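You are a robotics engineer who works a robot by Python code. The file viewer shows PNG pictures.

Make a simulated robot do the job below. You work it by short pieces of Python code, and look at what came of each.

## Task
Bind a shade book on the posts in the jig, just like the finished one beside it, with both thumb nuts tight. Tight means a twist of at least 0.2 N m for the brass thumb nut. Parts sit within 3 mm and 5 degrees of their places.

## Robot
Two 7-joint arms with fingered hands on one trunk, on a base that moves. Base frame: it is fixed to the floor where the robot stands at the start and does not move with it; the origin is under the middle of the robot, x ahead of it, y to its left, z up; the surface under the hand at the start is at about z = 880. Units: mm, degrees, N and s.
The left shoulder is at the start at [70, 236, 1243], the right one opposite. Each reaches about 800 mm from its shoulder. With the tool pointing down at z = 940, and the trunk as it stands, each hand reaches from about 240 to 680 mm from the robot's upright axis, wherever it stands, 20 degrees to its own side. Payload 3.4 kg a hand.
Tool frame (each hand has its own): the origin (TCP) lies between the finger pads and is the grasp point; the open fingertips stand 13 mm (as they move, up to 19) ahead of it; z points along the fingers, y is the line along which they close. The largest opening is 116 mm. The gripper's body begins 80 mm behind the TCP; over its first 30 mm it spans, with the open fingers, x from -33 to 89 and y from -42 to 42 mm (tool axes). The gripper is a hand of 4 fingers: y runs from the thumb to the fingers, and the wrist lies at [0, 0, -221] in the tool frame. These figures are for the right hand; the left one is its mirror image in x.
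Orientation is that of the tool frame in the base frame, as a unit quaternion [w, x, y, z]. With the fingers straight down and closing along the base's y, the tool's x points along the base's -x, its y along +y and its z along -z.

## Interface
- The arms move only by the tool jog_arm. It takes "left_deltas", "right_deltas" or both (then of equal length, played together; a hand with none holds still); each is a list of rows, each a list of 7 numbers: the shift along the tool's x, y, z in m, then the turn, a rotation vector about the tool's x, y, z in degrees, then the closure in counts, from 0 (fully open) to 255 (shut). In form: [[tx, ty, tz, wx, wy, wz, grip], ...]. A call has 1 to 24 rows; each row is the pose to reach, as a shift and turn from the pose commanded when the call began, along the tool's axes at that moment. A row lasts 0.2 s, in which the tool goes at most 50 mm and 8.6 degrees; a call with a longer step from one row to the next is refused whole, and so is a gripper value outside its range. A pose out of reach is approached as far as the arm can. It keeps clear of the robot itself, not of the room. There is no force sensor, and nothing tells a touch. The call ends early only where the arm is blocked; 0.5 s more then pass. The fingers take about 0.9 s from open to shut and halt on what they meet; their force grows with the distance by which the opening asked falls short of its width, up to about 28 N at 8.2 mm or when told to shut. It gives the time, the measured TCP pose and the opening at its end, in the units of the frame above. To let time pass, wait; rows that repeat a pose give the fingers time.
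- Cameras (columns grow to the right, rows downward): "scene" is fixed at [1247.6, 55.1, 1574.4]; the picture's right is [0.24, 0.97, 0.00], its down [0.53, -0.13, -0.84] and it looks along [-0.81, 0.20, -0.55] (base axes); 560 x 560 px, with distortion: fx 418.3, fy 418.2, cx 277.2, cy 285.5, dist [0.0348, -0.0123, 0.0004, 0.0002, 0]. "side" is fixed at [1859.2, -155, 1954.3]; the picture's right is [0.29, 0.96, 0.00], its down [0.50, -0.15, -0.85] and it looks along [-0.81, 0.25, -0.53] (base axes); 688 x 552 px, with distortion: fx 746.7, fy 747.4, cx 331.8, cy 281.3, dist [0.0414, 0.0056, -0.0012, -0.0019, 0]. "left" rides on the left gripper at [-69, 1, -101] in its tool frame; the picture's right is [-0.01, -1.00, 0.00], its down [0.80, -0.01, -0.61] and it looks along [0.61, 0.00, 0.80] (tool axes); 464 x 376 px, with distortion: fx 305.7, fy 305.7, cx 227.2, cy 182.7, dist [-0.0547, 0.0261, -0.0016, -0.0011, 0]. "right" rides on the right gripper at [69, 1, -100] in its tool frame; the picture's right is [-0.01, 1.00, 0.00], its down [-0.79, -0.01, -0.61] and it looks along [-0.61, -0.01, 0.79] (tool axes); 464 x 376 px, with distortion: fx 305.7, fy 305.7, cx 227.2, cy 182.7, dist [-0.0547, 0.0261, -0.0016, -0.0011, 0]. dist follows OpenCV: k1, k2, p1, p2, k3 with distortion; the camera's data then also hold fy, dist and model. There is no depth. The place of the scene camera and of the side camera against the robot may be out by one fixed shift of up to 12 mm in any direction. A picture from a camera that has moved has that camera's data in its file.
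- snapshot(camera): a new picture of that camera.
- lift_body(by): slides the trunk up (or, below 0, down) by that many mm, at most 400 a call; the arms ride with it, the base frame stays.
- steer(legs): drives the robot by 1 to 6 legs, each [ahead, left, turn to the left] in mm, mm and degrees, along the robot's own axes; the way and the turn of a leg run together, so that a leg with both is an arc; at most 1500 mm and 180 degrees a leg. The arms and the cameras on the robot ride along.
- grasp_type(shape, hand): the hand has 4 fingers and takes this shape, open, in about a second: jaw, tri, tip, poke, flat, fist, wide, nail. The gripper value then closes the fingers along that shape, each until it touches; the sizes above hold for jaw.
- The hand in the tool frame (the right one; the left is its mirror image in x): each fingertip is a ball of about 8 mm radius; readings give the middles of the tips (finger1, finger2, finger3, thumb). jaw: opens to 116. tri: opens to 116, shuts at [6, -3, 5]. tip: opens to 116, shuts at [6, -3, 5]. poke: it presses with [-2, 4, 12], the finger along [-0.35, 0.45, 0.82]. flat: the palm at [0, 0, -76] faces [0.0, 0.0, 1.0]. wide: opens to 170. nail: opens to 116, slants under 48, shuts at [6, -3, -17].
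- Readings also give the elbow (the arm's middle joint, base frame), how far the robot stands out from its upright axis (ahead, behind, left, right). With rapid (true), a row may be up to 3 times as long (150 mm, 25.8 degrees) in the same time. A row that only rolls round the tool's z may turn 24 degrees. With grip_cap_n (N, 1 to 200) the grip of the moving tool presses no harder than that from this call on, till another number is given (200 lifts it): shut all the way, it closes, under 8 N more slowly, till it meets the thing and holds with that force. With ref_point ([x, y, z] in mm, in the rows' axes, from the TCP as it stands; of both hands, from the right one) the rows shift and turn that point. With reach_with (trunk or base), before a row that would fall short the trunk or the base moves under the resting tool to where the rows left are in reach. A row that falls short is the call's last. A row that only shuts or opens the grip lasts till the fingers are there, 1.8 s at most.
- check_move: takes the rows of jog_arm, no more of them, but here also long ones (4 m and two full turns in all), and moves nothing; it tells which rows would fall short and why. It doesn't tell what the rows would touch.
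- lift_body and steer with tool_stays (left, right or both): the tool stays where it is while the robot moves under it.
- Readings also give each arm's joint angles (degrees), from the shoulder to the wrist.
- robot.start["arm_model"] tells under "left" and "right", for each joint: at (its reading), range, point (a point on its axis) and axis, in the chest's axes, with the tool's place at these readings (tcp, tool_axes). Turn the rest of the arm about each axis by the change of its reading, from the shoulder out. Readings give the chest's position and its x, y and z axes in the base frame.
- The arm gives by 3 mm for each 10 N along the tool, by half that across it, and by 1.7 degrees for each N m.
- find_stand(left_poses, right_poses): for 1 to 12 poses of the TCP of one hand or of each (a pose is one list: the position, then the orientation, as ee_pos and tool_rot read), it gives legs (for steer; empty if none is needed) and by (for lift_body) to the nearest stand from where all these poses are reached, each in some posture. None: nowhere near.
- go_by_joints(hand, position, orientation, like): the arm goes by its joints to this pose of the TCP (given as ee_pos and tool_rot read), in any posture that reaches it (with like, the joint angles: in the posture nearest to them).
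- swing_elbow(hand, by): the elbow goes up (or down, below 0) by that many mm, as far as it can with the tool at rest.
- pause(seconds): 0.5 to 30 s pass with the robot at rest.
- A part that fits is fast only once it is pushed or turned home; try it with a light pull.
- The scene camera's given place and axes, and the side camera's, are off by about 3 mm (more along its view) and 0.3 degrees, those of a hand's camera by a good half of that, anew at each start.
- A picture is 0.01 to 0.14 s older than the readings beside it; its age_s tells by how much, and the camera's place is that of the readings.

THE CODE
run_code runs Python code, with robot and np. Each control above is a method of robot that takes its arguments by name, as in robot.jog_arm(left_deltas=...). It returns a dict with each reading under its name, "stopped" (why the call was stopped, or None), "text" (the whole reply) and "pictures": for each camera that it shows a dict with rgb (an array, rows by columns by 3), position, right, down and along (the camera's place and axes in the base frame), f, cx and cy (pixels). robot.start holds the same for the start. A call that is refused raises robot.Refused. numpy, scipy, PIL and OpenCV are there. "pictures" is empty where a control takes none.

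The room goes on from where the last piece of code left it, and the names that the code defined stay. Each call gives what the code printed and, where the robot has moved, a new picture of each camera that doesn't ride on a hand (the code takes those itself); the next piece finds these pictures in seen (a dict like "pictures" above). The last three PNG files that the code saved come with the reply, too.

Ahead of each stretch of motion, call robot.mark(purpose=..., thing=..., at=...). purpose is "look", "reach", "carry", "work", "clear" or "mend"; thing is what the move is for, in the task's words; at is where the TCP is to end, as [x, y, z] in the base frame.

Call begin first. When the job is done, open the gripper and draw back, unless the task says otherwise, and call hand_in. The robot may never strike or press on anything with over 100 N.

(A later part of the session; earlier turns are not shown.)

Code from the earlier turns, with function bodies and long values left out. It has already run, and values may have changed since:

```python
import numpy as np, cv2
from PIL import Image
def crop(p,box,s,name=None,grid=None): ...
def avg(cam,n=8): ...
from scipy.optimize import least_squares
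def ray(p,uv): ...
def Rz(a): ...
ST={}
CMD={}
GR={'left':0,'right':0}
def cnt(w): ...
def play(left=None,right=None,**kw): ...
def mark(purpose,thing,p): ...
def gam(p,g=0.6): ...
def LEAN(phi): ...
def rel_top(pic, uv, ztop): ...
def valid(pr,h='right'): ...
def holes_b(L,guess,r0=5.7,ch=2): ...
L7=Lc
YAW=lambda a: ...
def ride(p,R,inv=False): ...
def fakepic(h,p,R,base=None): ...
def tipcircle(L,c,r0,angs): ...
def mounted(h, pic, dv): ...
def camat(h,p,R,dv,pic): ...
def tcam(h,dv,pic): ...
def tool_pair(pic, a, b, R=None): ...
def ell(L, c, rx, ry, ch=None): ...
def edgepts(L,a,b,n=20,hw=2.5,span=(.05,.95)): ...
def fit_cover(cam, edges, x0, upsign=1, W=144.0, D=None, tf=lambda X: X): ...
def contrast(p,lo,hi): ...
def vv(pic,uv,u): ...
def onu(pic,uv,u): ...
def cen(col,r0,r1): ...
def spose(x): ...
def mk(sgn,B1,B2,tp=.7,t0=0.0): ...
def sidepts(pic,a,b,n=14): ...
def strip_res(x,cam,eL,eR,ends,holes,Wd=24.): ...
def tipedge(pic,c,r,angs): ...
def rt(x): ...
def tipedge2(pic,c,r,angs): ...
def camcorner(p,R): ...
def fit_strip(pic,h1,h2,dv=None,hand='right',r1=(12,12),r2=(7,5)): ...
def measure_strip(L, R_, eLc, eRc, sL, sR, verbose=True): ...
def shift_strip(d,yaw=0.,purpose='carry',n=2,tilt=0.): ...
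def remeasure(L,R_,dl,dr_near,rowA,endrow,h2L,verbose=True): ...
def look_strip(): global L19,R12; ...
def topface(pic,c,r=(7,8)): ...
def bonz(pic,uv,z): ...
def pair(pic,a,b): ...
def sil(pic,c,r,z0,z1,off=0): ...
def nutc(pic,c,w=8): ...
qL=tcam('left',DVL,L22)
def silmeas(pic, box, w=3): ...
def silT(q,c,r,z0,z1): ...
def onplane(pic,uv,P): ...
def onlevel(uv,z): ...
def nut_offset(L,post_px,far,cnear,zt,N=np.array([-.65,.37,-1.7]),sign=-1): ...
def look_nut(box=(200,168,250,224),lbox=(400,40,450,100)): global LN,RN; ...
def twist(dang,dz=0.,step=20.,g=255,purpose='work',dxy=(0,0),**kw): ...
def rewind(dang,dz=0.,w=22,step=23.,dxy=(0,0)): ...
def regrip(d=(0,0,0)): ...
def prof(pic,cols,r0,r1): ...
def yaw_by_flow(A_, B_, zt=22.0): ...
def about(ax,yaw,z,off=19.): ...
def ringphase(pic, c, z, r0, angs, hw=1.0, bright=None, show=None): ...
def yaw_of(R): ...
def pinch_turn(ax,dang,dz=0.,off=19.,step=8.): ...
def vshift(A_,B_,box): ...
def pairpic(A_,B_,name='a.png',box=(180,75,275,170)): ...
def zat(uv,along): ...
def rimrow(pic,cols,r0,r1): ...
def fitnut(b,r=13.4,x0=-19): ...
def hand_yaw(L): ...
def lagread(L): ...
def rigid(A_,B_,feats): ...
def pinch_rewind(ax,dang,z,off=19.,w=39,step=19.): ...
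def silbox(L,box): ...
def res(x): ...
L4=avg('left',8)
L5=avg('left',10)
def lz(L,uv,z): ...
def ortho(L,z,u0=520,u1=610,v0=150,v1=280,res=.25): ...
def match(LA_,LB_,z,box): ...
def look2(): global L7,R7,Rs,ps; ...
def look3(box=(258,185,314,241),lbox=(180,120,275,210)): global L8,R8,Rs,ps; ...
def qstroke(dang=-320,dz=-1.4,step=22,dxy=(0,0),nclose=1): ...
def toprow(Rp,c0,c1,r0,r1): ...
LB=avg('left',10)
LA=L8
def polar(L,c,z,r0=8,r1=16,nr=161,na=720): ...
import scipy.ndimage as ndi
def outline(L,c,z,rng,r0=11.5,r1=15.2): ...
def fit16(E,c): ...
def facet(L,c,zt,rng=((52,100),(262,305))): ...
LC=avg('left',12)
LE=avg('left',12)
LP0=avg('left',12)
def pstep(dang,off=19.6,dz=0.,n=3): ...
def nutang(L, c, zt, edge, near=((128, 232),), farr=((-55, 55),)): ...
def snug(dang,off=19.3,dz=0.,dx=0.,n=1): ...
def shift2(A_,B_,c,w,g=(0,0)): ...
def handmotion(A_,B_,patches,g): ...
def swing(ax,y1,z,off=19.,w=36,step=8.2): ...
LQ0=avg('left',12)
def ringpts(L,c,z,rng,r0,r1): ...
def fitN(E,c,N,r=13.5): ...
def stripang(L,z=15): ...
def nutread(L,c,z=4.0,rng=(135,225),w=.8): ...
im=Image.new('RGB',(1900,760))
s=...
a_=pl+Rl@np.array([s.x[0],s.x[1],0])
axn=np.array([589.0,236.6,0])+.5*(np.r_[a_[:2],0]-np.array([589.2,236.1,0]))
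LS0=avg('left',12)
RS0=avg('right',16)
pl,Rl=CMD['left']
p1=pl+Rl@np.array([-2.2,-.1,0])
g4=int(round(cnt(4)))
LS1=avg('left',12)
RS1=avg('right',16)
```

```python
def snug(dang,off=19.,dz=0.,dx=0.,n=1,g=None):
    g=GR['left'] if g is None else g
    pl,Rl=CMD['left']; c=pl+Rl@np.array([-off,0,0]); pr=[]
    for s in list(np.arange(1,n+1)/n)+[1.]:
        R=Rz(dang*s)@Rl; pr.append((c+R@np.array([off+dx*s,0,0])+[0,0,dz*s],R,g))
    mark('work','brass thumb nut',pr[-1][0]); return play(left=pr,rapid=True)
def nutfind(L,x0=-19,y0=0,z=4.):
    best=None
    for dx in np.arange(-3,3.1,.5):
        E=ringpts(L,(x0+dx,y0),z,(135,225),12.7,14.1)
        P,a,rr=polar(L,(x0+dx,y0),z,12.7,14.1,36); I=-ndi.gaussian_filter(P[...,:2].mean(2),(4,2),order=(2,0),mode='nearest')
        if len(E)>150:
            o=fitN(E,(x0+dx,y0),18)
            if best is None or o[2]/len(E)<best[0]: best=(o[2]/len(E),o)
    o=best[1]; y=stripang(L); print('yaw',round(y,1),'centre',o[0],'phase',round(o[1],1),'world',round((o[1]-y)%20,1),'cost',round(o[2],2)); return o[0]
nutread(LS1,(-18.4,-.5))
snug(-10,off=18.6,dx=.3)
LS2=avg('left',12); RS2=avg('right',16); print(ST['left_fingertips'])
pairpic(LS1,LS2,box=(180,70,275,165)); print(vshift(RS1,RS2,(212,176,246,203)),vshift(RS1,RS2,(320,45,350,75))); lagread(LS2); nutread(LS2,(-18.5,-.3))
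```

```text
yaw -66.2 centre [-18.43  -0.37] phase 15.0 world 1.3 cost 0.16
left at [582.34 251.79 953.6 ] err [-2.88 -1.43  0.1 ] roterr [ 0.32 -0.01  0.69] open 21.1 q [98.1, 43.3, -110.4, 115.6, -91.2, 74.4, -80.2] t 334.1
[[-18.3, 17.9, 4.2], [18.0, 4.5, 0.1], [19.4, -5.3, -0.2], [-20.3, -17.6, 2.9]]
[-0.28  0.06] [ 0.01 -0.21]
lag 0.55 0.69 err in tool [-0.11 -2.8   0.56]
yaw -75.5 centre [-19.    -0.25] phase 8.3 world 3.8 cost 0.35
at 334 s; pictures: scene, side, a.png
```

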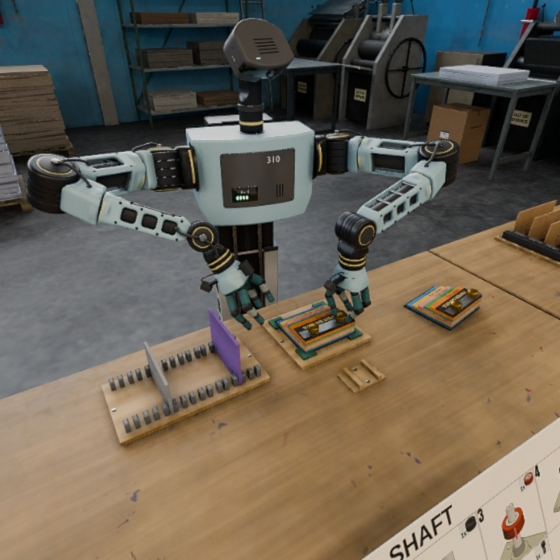

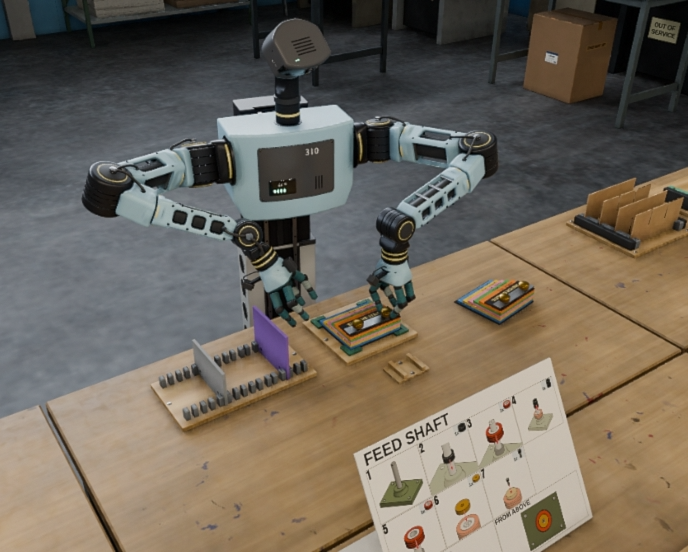

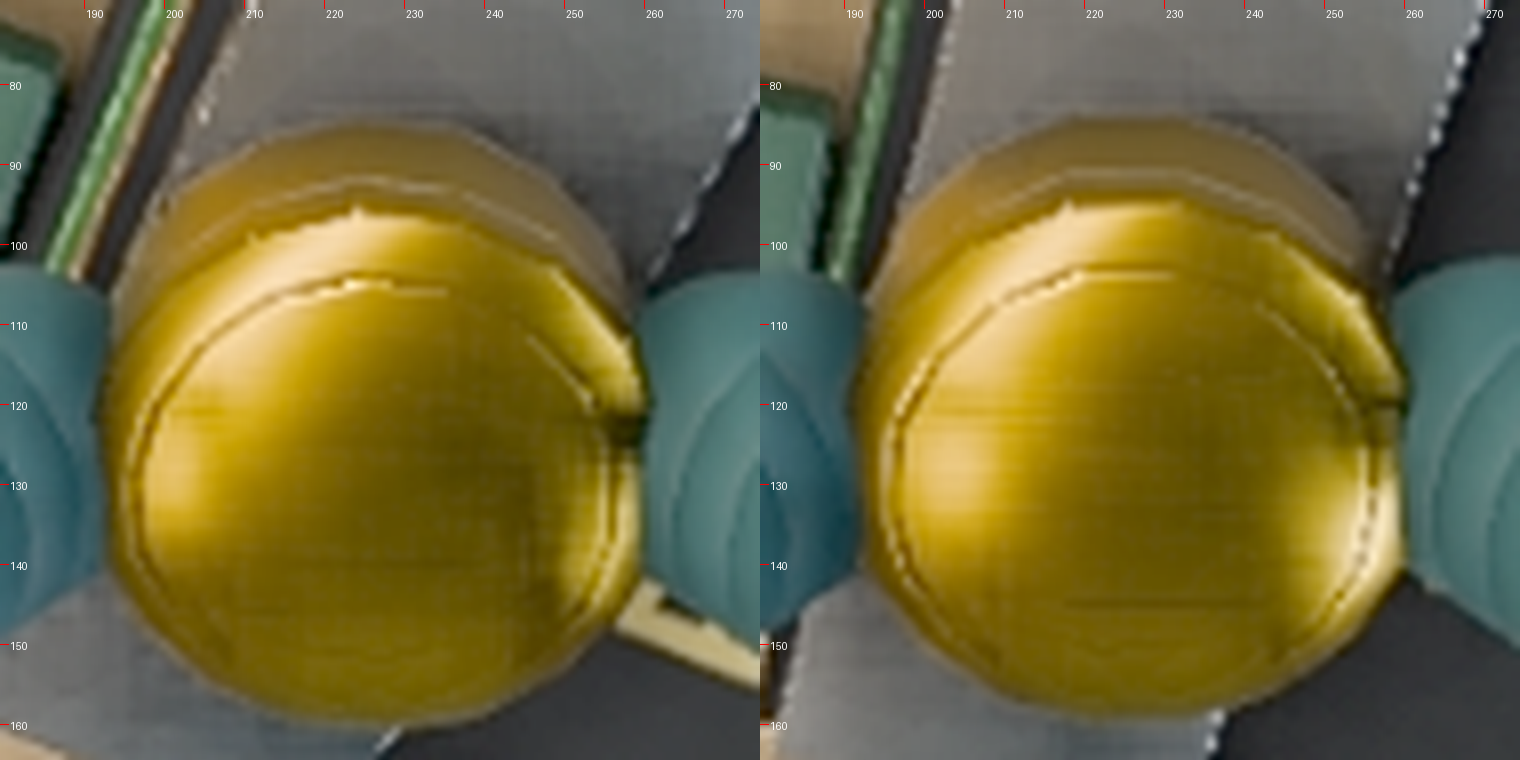

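```python
im=Image.new('RGB',(1860,752))
for i,L in enumerate((LS1,LS2)): im.paste(crop(gam(L),(0,0,464,376),2,None,grid=20),(930*i,0))
im.save('a.png')
def tipshift(A_,B_):
    print('finger1',shift2(A_,B_,(178,106),5),'thumb',shift2(A_,B_,(274,106),5))
def toprowtip(L,c):
    P=gam(L)['rgb'][92:114,c-2:c+3].astype(float).mean(1); g=np.linalg.norm(np.diff(P,axis=0),axis=1); i=g.argmax(); w=g[max(i-2,0):i+3]; return 92.5+max(i-2,0)+(w*np.arange(len(w))).sum()/w.sum()
for nm in ('LP1','LP2','LP3','LP4','LP5','LP6','LQ1','LQ2','LQ3','LQ4','LS1','LS2'):
    L=globals()[nm]; print(nm,round(toprowtip(L,180),1),round(toprowtip(L,272),1))
```

```text
LP1 103.5 103.7
LP2 102.8 102.9
LP3 98.6 102.8
LP4 104.7 107.1
LP5 104.4 107.2
LP6 104.7 106.4
LQ1 102.7 102.5
LQ2 102.9 100.8
LQ3 95.4 102.1
LQ4 103.0 103.6
LS1 102.4 103.7
LS2 112.0 101.8
at 334 s; pictures: a.png
```

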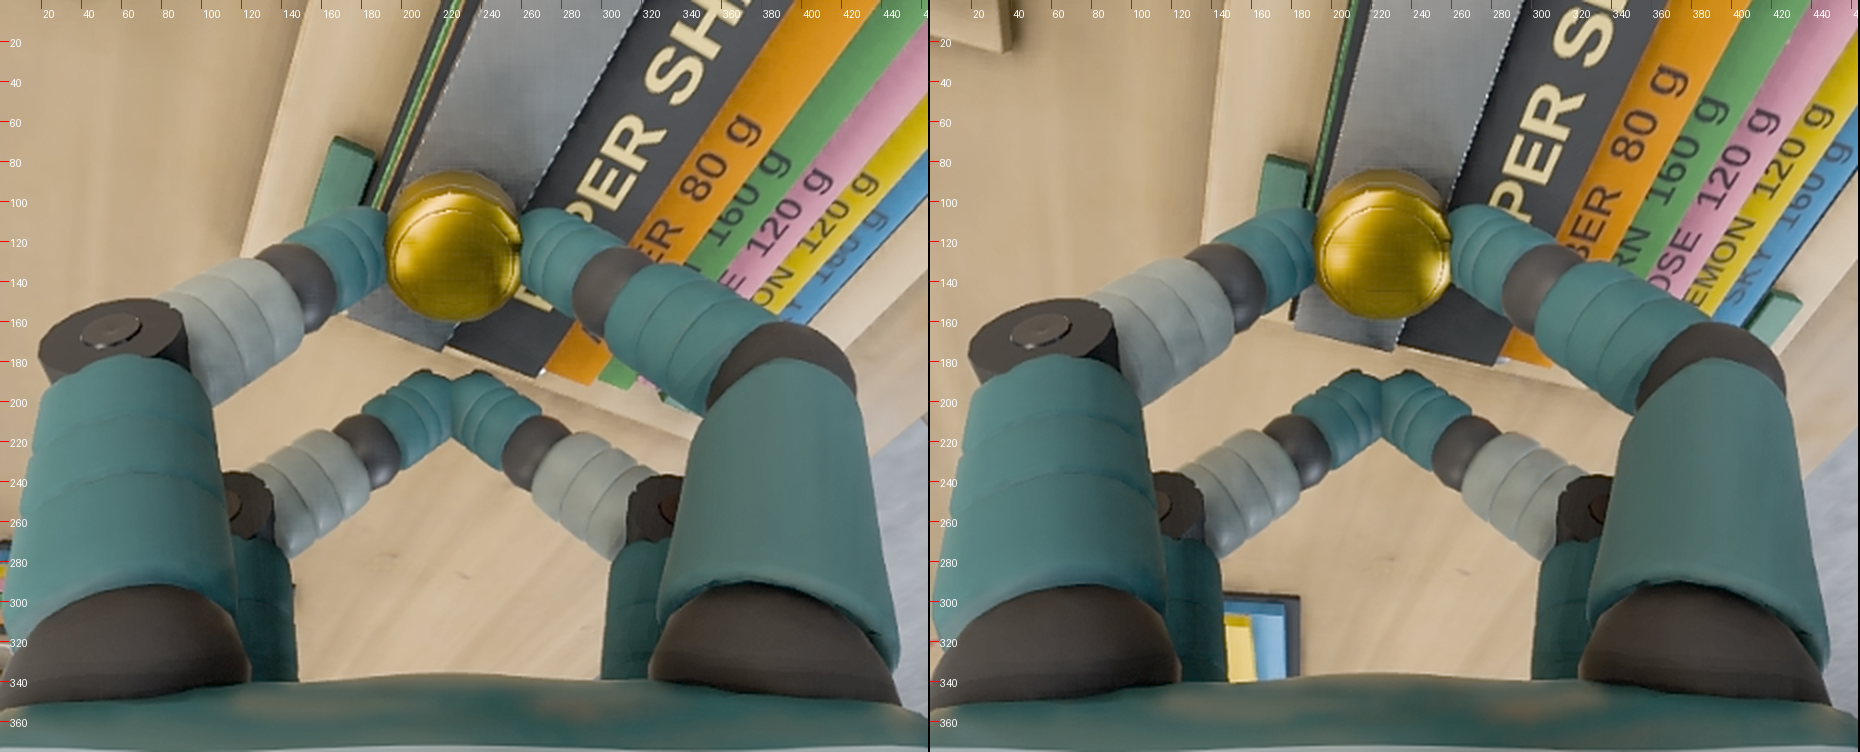

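```python
def edgeang(L,a,b,zt):
    E=edgepts(L,a,b,n=30,hw=3); X=[]
    for uv in E:
        o,d=ray(qL,uv); X.append(o+d*(zt-o[2])/d[2])
    X=np.array(X)[:,:2]; 
    for it in range(2):
        m=X.mean(0); V=np.linalg.svd(X-m)[2]; r=(X-m)@V[1]; X=X[np.abs(r)<max(2*r.std(),.02)]
    d=V[0]; return round((np.degrees(np.arctan2(d[1],d[0]))+90)%180-90,2)
print('jig',edgeang(LS1,(152,2),(120,125),61),edgeang(LS2,(148,2),(135,122),61))
print('strip',edgeang(LS1,(315,2),(263,100),15),edgeang(LS2,(294,2),(261,95),15))
print('cover',edgeang(LS1,(386,2),(309,122),19),edgeang(LS2,(360,2),(305,118),19))
```

```text
jig 23.83 14.52
strip 23.65 15.77
cover 20.87 15.24
at 334 s; pictures: none, as the robot has not moved
```

```python
snug(-10,off=19.,dx=0.)
LS3=avg('left',12); RS3=avg('right',16); print(ST['left_fingertips'])
pairpic(LS2,LS3,box=(180,70,275,165)); print(vshift(RS2,RS3,(212,176,246,203)),vshift(RS2,RS3,(320,45,350,75))); lagread(LS3); nutread(LS3,(-19,-.2)); print(toprowtip(LS3,272))
crop(gam(LS3),(0,0,464,376),2,'b.png',grid=20)
```

```text
left at [586.32 253.19 953.6 ] err [-2.17 -0.54  0.1 ] roterr [0.09 0.07 0.13] open 21.4 q [97.9, 43.5, -110.1, 115.0, -91.1, 74.4, -91.3] t 334.8
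[[-18.3, 17.9, 4.2], [18.0, 4.5, 0.1], [19.4, -5.3, -0.2], [-18.8, -17.6, 3.5]]
[-0.05  0.23] [0.31 0.28]
lag 0.29 0.13 err in tool [ 0.15 -2.51  0.06]
yaw -85.7 centre [-19.08  -0.18] phase 8.6 world 14.3 cost 0.28
102.19434270230244
at 335 s; pictures: scene, side, a.png, b.png
```

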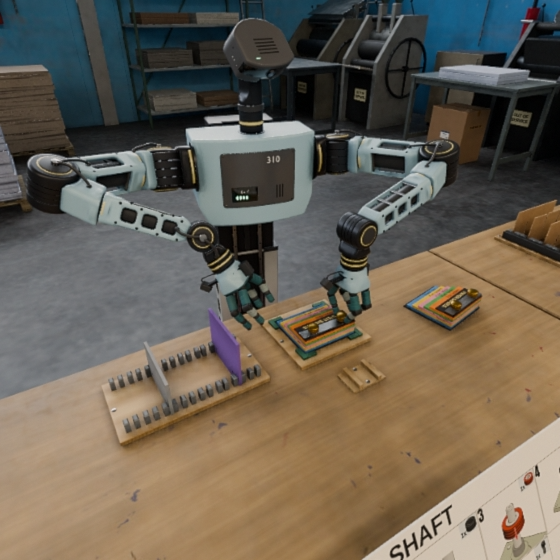

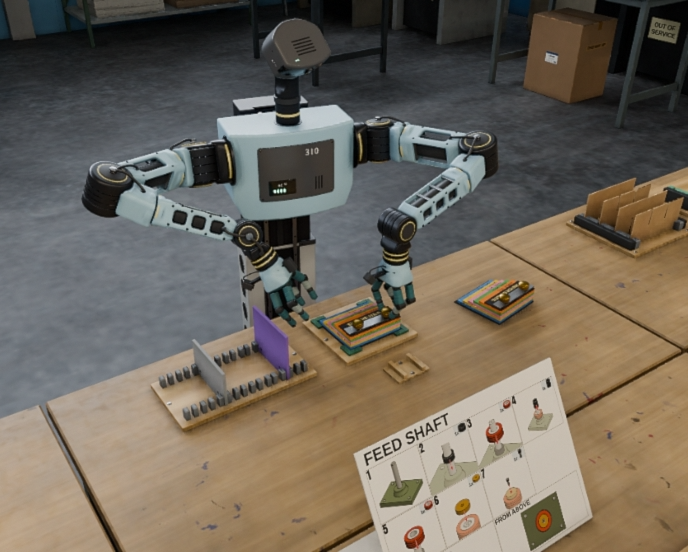

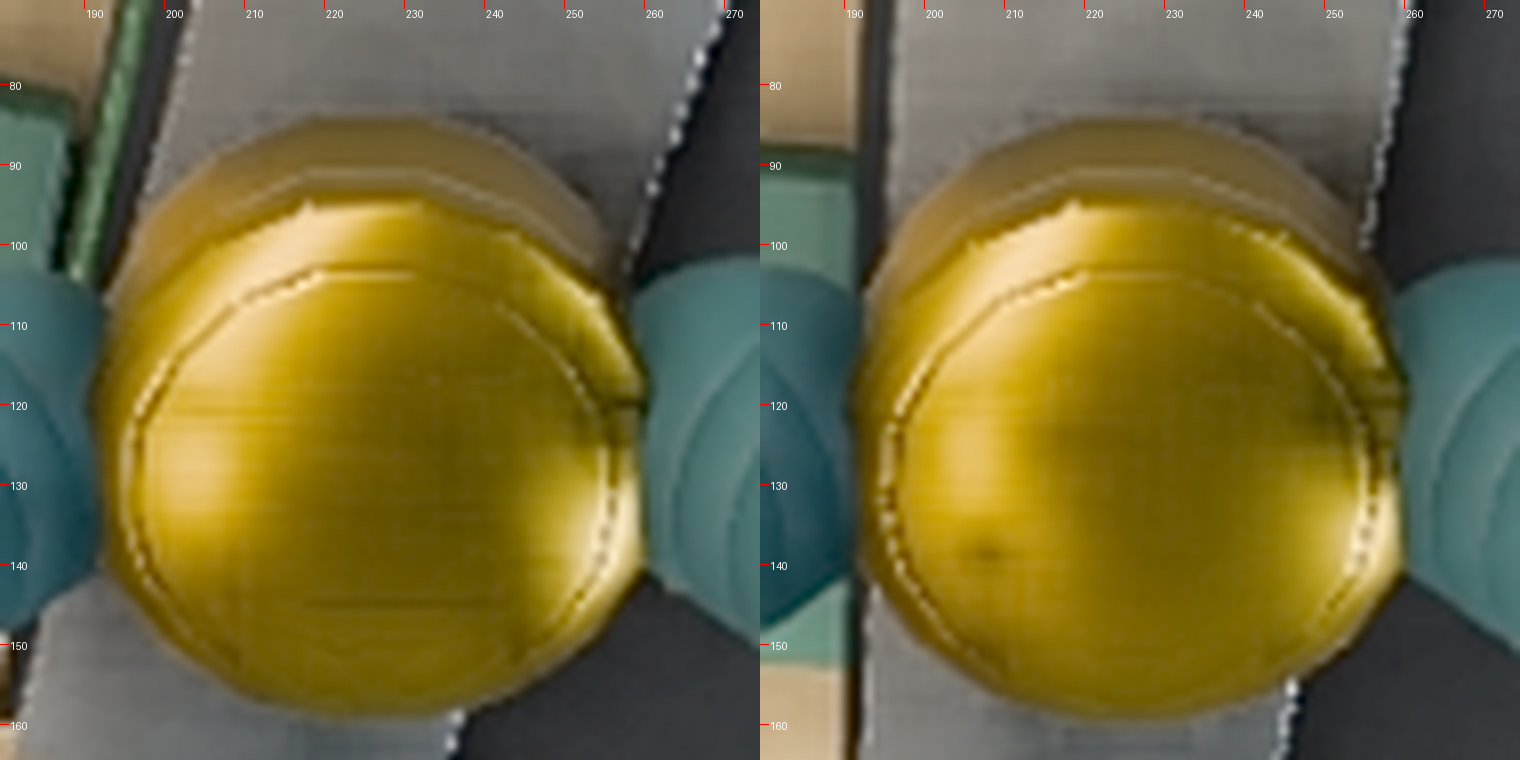

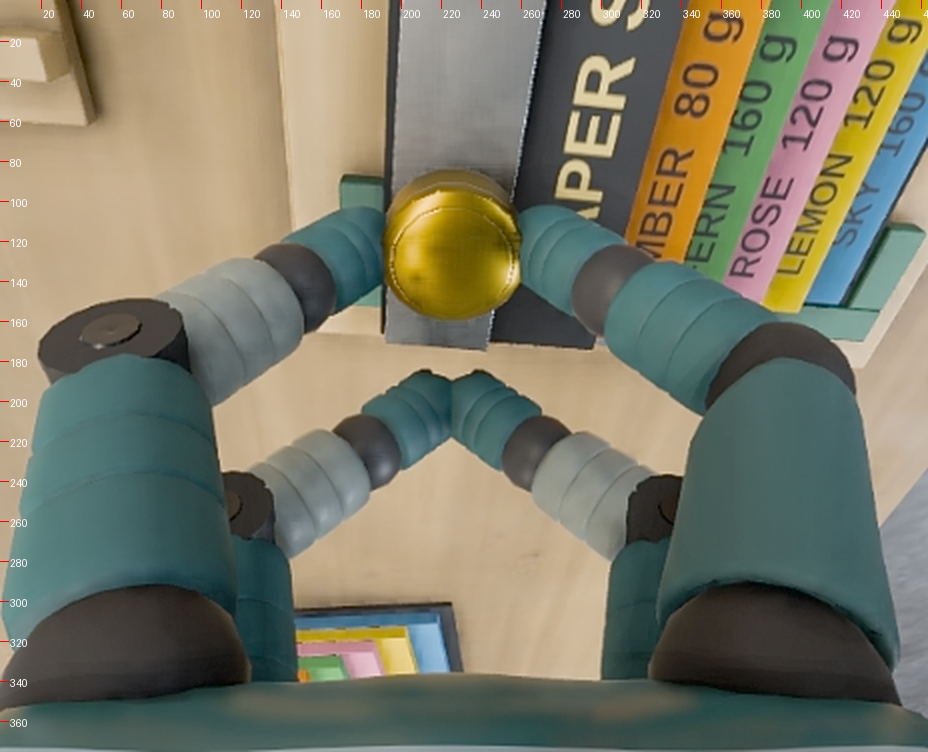

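```python
print('jig',edgeang(LS3,(139,2),(146,118),61),'strip',edgeang(LS3,(272,2),(258,92),15))
def report(Lp,Rp,c=(-19,-.2)):
    L=avg('left',12); R=avg('right',16); print(ST['left_fingertips'])
    pairpic(Lp,L,box=(180,70,275,165)); print('book',vshift(Rp,R,(212,176,246,203)),vshift(Rp,R,(320,45,350,75))); lagread(L); nutread(L,c); print('thumb row',round(toprowtip(L,272),2),'finger row',round(toprowtip(L,180),2)); return L,R
snug(-17,off=19.,dx=0.)
LS4,RS4=report(LS3,RS3)
```

```text
jig 4.32 strip 5.37
left at [592.03 252.71 953.4 ] err [-2.06 -0.58 -0.1 ] roterr [ 0.31 -0.08  0.31] open 21.4 q [96.7, 42.8, -110.0, 113.4, -92.0, 74.3, -108.8] t 335.6
[[-18.3, 17.9, 4.2], [18.0, 4.5, 0.1], [19.4, -5.3, -0.2], [-18.8, -17.6, 3.5]]
book [-0.11  0.21] [-0.4   0.26]
lag 0.41 0.31 err in tool [-0.75 -2.94  0.63]
yaw -102.6 centre [-18.67  -0.12] phase 7.2 world 9.8 cost 0.11
thumb row 102.15 finger row 100.7
at 336 s; pictures: scene, side, a.png
```

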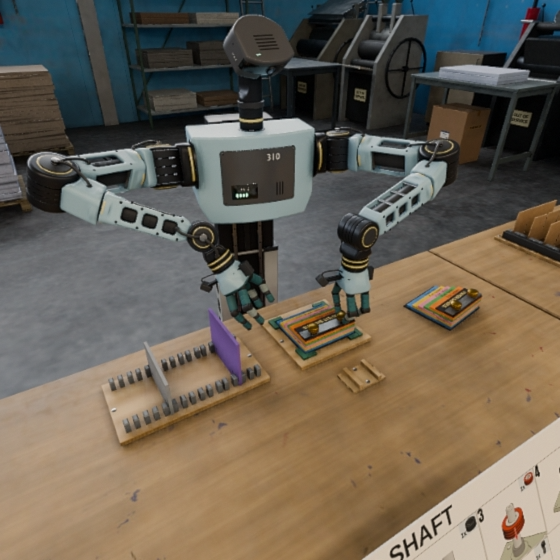

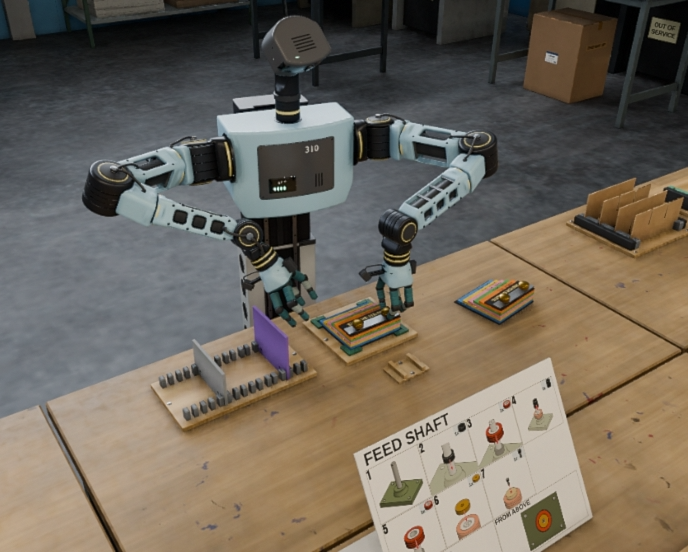

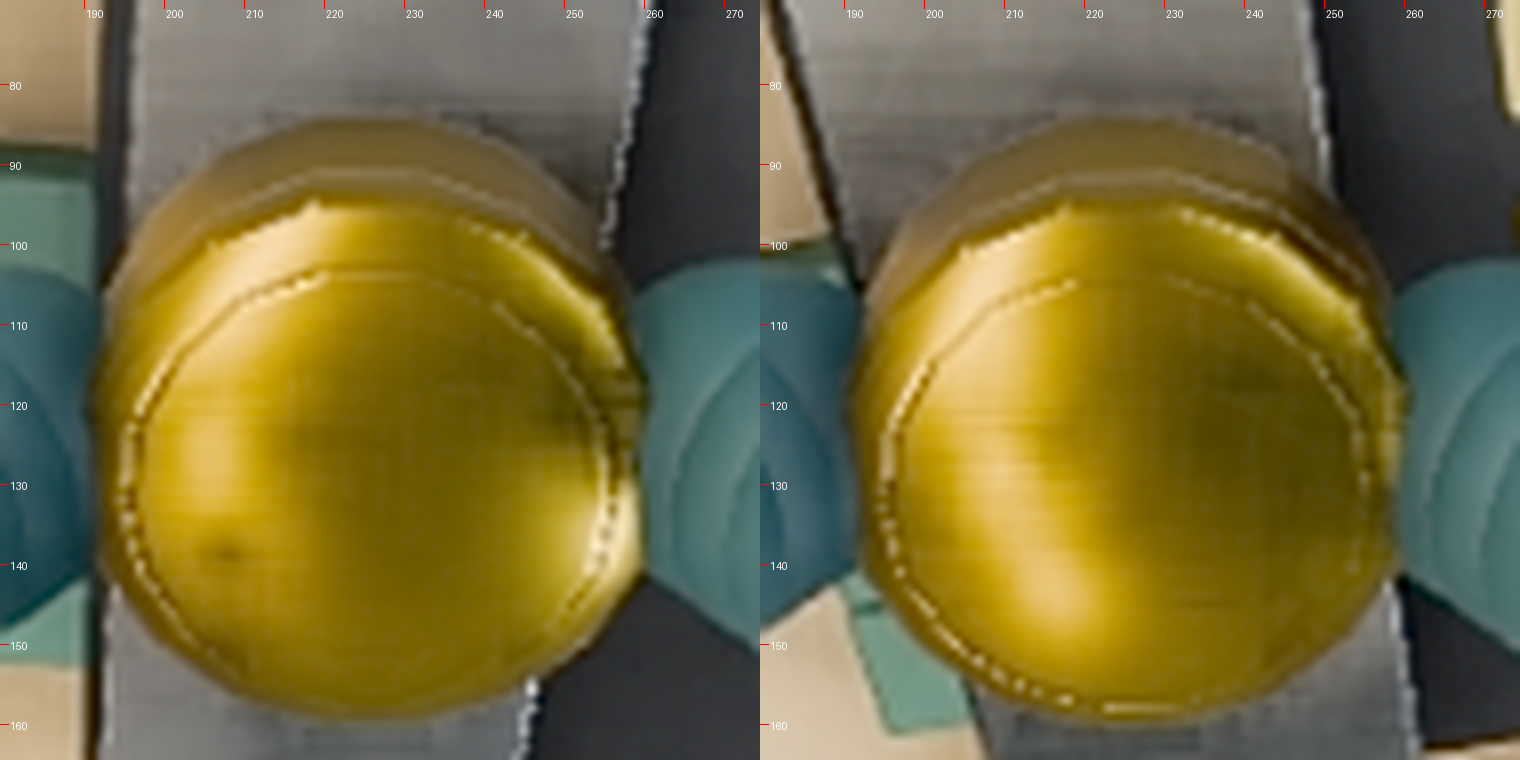

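```python
snug(-25,off=18.9,dx=0.2,n=2)
LS5,RS5=report(LS4,RS4)
```

```text
left at [598.9 247.8 953.5] err [-2.7  -2.13  0.  ] roterr [ 0.25 -0.04  0.42] open 21.1 q [95.9, 42.0, -109.2, 111.5, -91.7, 74.3, -134.9] t 336.6
[[-18.5, 16.8, 4.2], [18.0, 4.5, 0.1], [19.4, -5.3, -0.2], [-18.8, -17.6, 3.5]]
book [1.39 0.32] [-0.66  1.81]
lag 0.25 0.42 err in tool [-3.06 -2.19  1.34]
yaw -127.8 centre [-20.27   0.23] phase 6.1 world 13.8 cost 1.45
thumb row 102.36 finger row 98.34
at 337 s; pictures: scene, side, a.png
```

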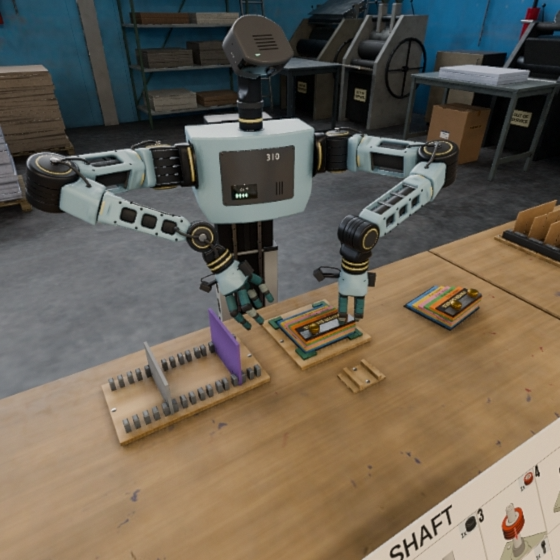

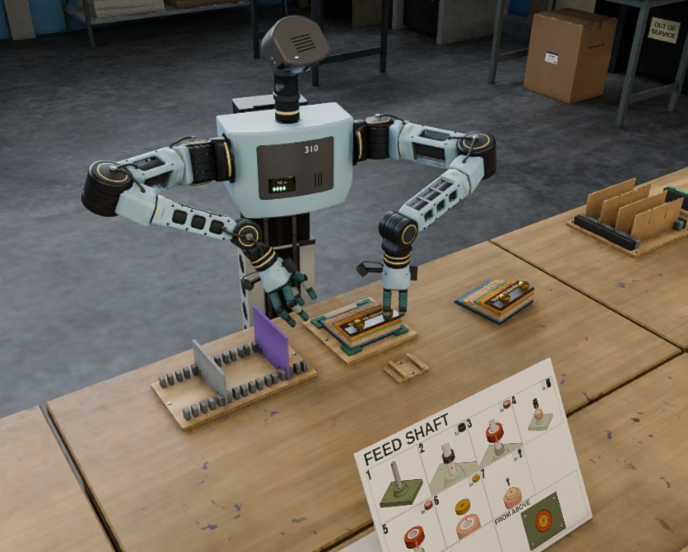

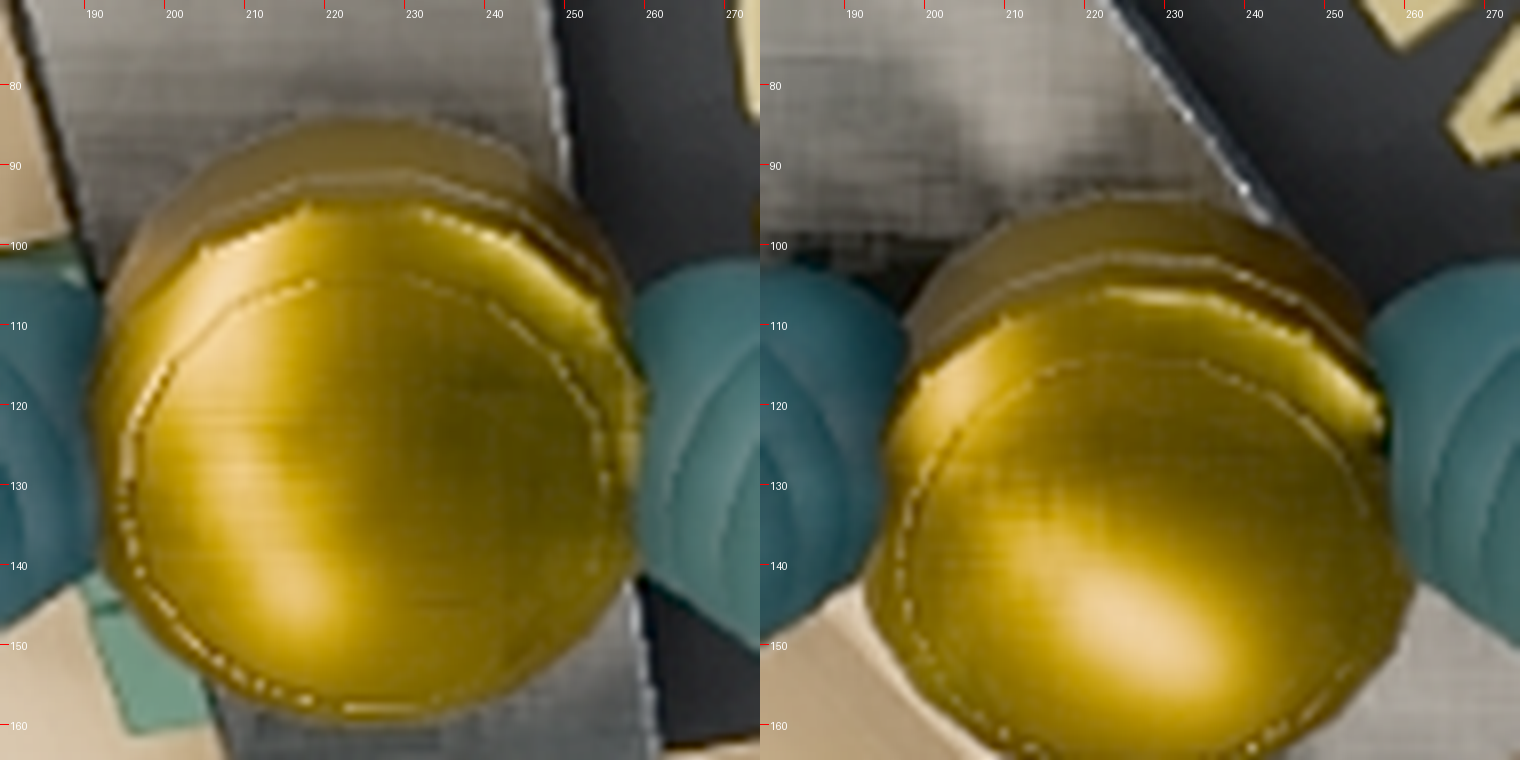

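```python
pl,Rl=CMD['left']; mark('clear','brass thumb nut',pl); play(left=[(pl,Rl,cnt(36))])
LS6=avg('left',12); RS6=avg('right',16); print(ST['left_fingertips']); lagread(LS6)
im=Image.new('RGB',(1856,752)); im.paste(crop(gam(LS5),(0,0,464,376),2,None,grid=20),(0,0)); im.paste(crop(gam(LS6),(0,0,464,376),2,None,grid=20),(928,0)); im.save('a.png')
pairpic(LS5,LS6,'b.png',box=(180,75,275,170))
```

```text
left at [598.95 248.31 953.3 ] err [-2.65 -1.62 -0.2 ] roterr [0.07 0.14 0.16] open 35.2 q [95.9, 42.1, -109.1, 111.2, -91.5, 74.3, -135.4] t 338.8
[[-18.4, 25.4, 4.5], [19.4, 25.9, 5.6], [19.1, -25.9, 5.1], [-17.9, -26.1, 5.2]]
lag 0.23 0.16 err in tool [-2.41 -1.6   0.47]
at 339 s; pictures: scene, side, a.png, b.png
```

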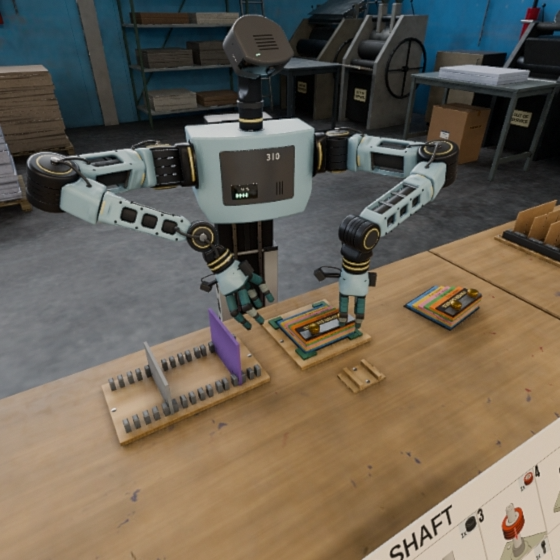

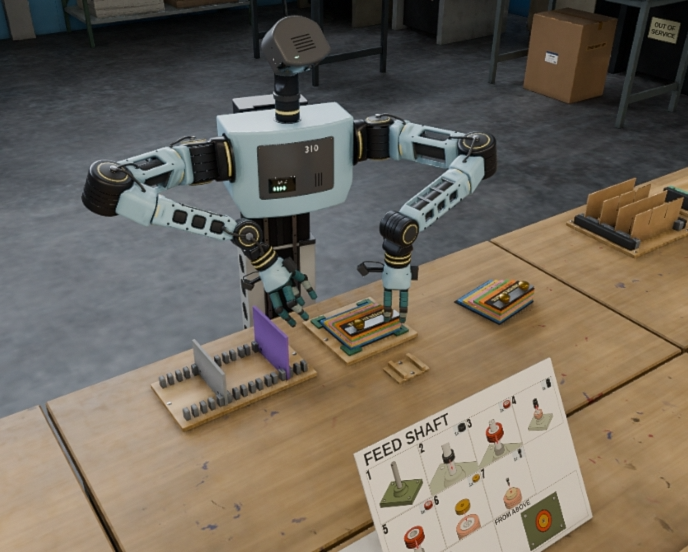

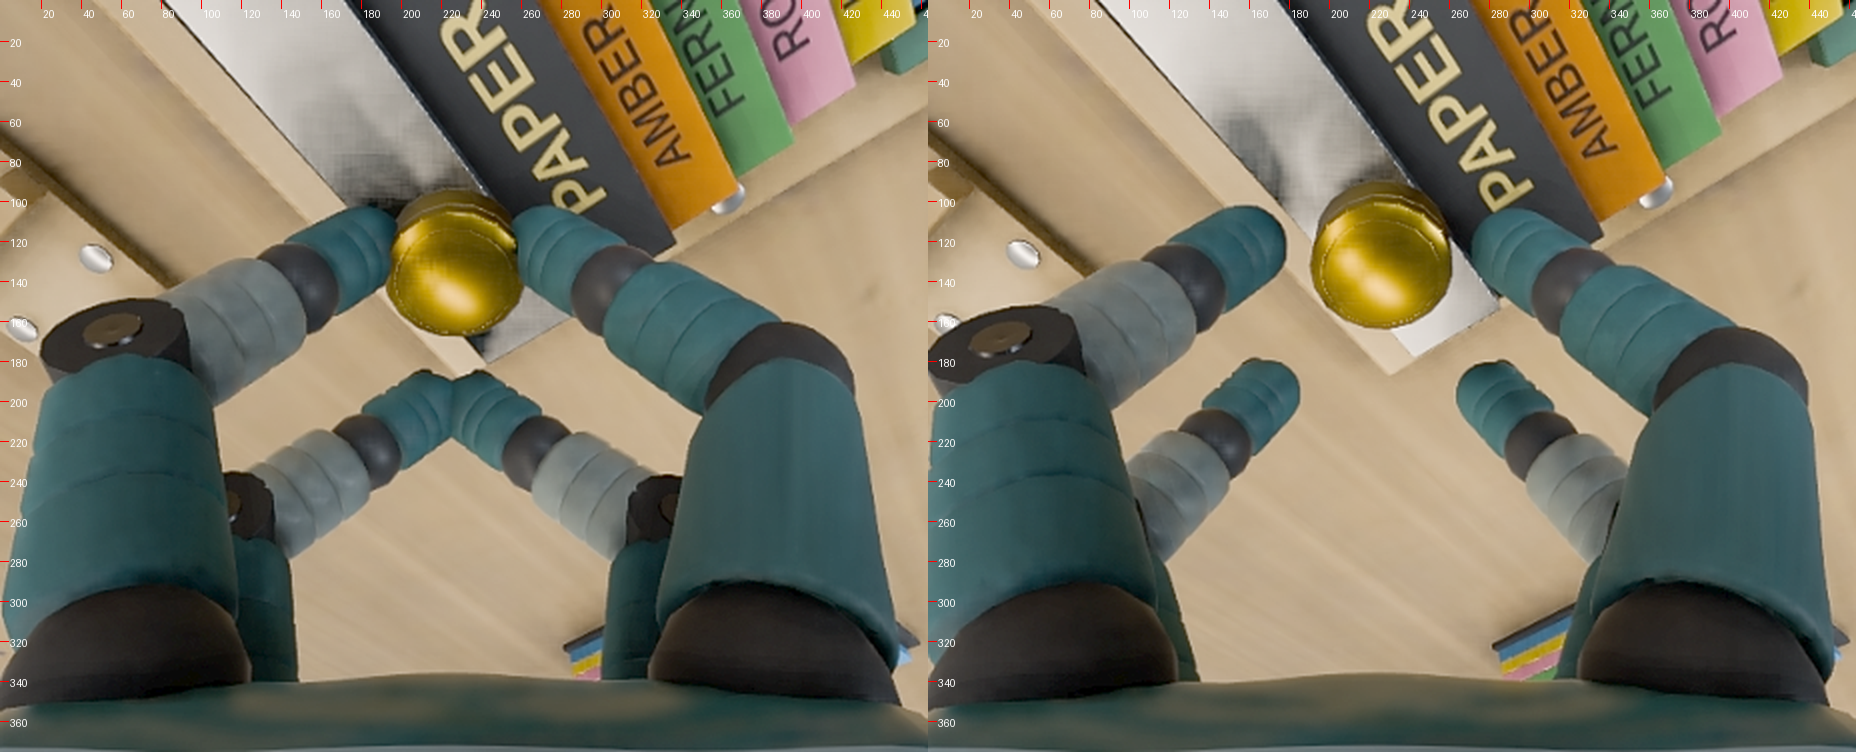

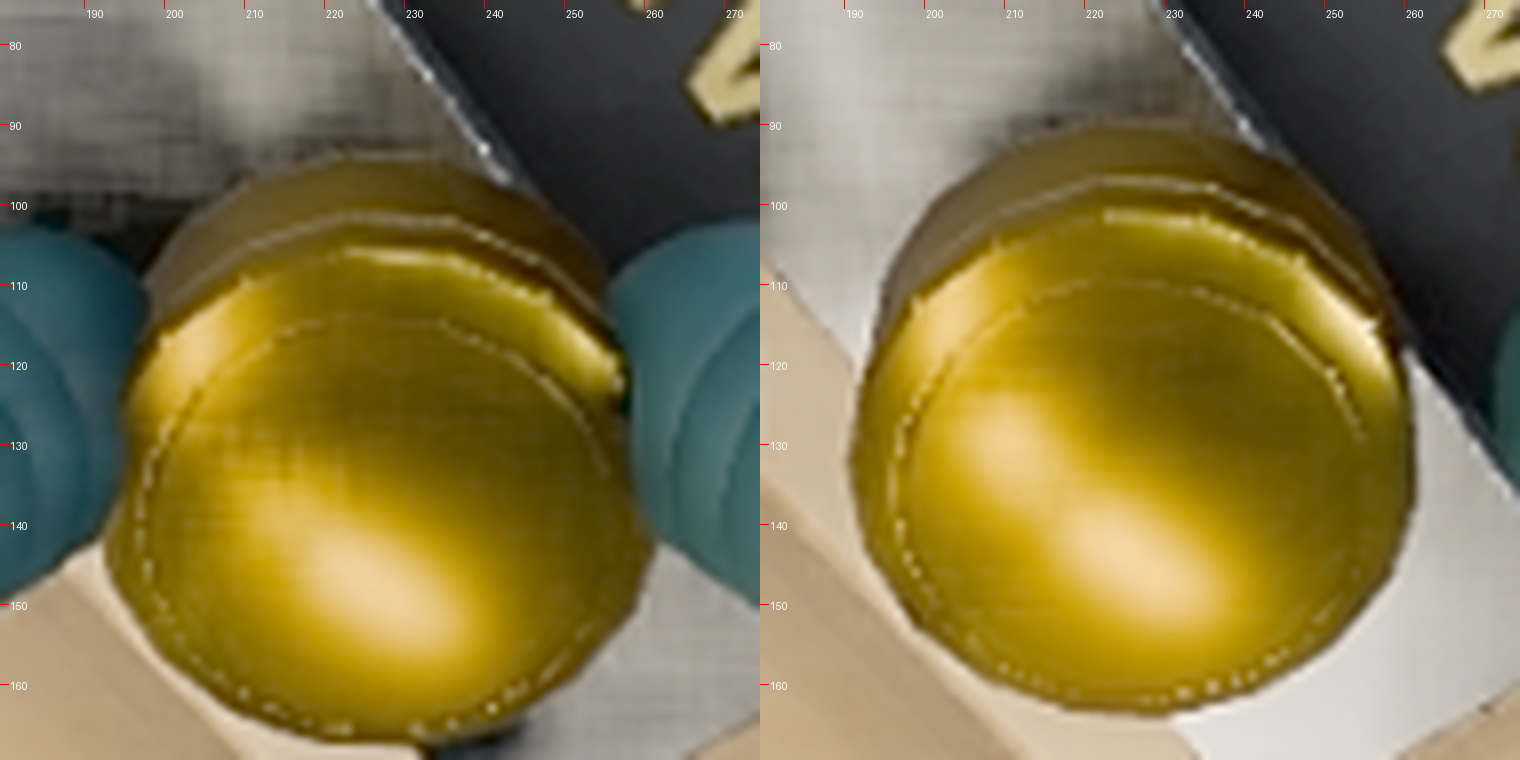

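```python
handmotion(LS5,LS6,[(48,128,9,884),(447,35,7,900),(284,323,6,884),(366,102,5,893),(10,90,6,884)],(0,-2.5))
handmotion(LS5,LS6,[(280,88,12,934),(240,22,14,934),(333,72,12,930),(360,45,12,924),(398,20,10,918)],(0,-3))
nutread(LS6,(-16.5,-.3))
pl,Rl=CMD['left']; p1=pl+Rl@np.array([2.6,-.3,0])
mark('work','brass thumb nut',p1); play(left=[(p1,Rl,cnt(33)),(p1,Rl,g4)]); print(ST['left_fingertips'])
LT1,RT1=report(LS6,RS6)
```

```text
(48, 128) [-0.42 -2.13]; (447, 35) [ 0.05 -3.82]; (284, 323) [ 0.46 -0.64]; (366, 102) [-0.12 -3.47]; (10, 90) [-0.3  -2.33]; 
shift [ 1.54 -0.02 -0.74] turn about tool x,y,z [ 0.06 -0.18  0.09] rms 0.1426829880557514
(280, 88) [-0.58 -4.22]; (240, 22) [-0.85 -4.68]; (333, 72) [-0.58 -4.35]; (360, 45) [-0.56 -4.4 ]; (398, 20) [-0.54 -4.44]; 
shift [ 1.33 -0.2  -0.94] turn about tool x,y,z [-0.03 -0.03  0.11] rms 0.01931447951693409
yaw -127.8 centre [-16.7   -0.44] phase 12.4 world 0.2 cost 0.27
left at [600.66 251.86 953.4 ] err [-2.31 -0.29 -0.1 ] roterr [ 0.14 -0.07  0.  ] open 17.5 q [95.9, 42.5, -109.2, 111.3, -91.6, 74.4, -135.9] t 340.5
[[-19.1, 15.2, 3.8], [18.9, 2.7, -1.2], [19.2, -3.2, -1.3], [-19.4, -15.7, 3.1]]
[[-19.1, 15.2, 3.8], [18.9, 2.7, -1.2], [19.2, -3.2, -1.3], [-19.4, -15.7, 3.1]]
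book [-0.08  0.03] [ 0.29 -0.06]
lag 0.02 0.0 err in tool [-1.66 -2.17  0.4 ]
yaw -128.0 centre [-19.33  -0.11] phase 12.8 world 0.8 cost 0.1
thumb row 105.19 finger row 103.36
at 341 s; pictures: scene, side, a.png
```

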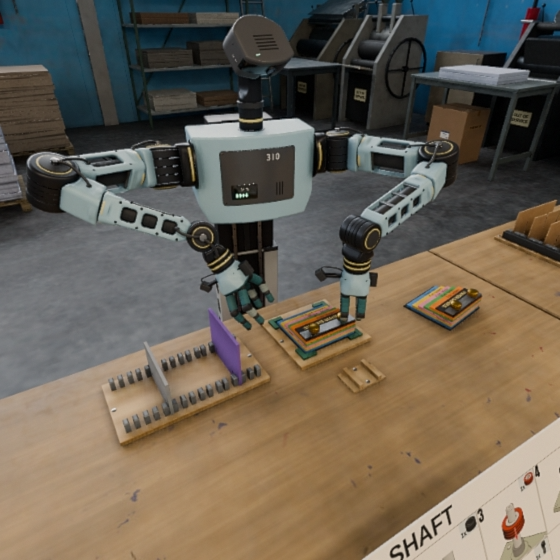

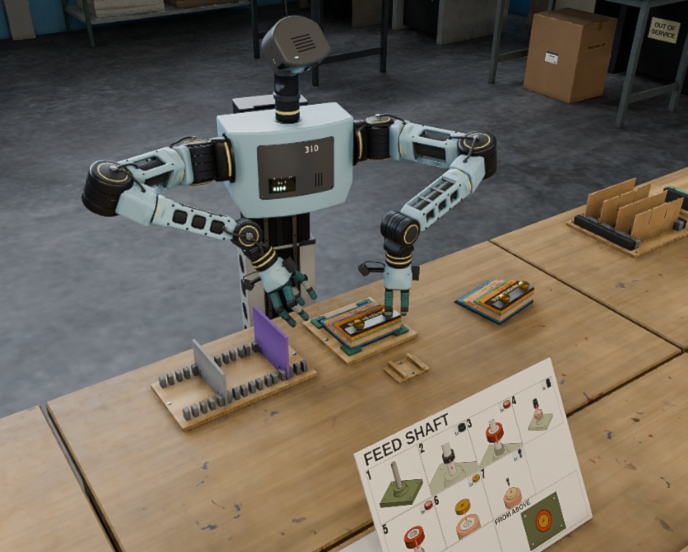

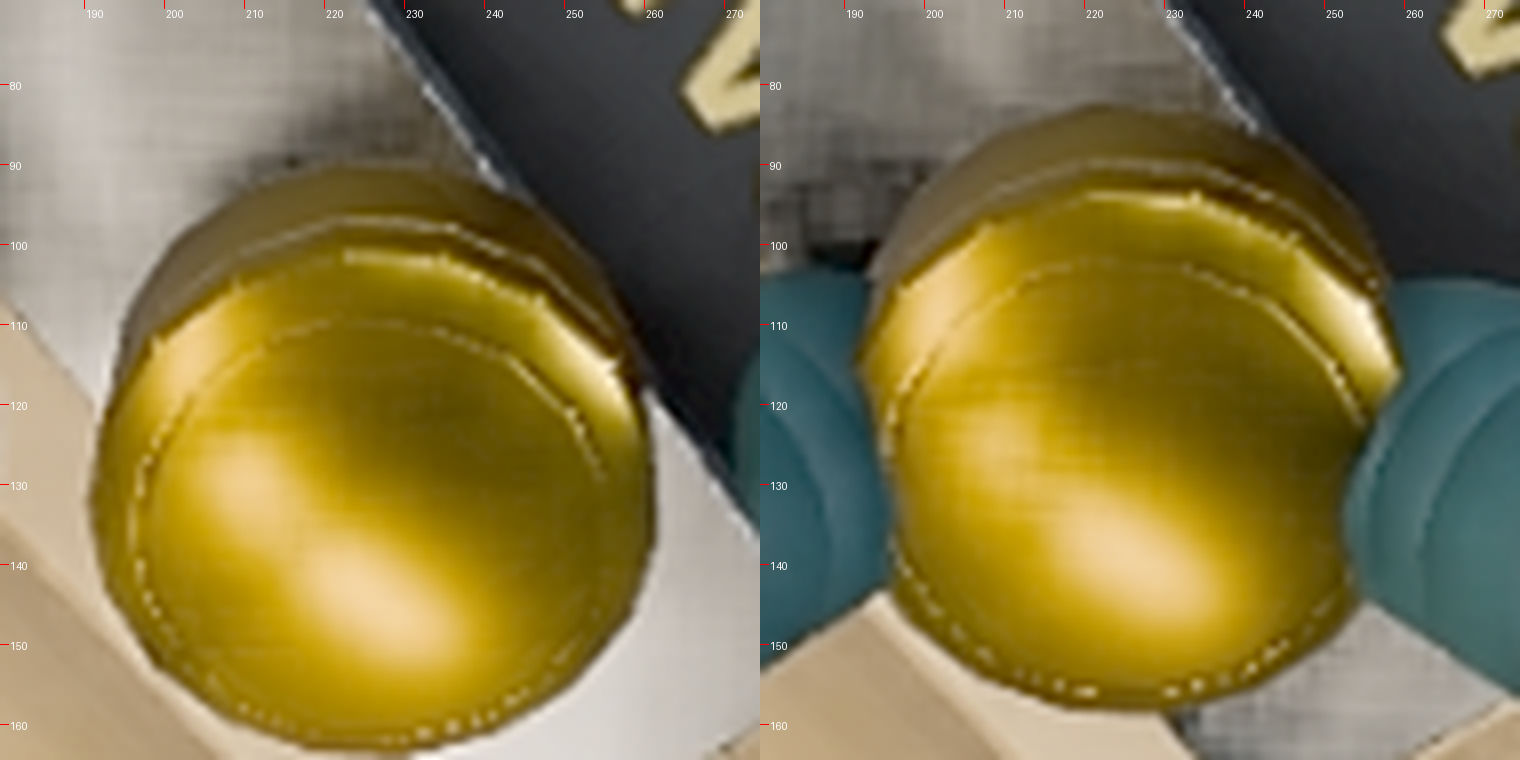

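```python
def pstep(dang,off=19.,dx=0.,n=2,g=None):
    g=GR['left'] if g is None else g
    pl,Rl=CMD['left']; c=pl+Rl@np.array([-off,0,0]); pr=[]
    for s in np.arange(1,n+1)/n:
        R=Rz(dang*s)@Rl; pr.append((c+R@np.array([off+dx*s,0,0]),R,g))
    mark('work','brass thumb nut',pr[-1][0]); return play(left=pr)
pstep(-14,off=19.2,dx=-.2)
LT2,RT2=report(LT1,RT1)
```

```text
left at [603.6 247.1 953.7] err [-2.52 -1.62  0.2 ] roterr [0.18 0.27 0.28] open 17.4 q [95.5, 41.7, -108.6, 110.0, -91.3, 74.6, -150.1] t 341.4
[[-19.1, 15.2, 3.8], [18.9, 2.7, -1.2], [19.2, -3.2, -1.3], [-20.0, -14.1, 2.7]]
book [-0.17 -0.11] [ 0.23 -0.5 ]
lag 0.4 0.28 err in tool [-2.1  -1.28  0.38]
yaw -141.6 centre [-17.18  -1.07] phase 17.8 world 19.4 cost 1.06
thumb row 101.21 finger row 103.66
at 341 s; pictures: scene, side, a.png
```

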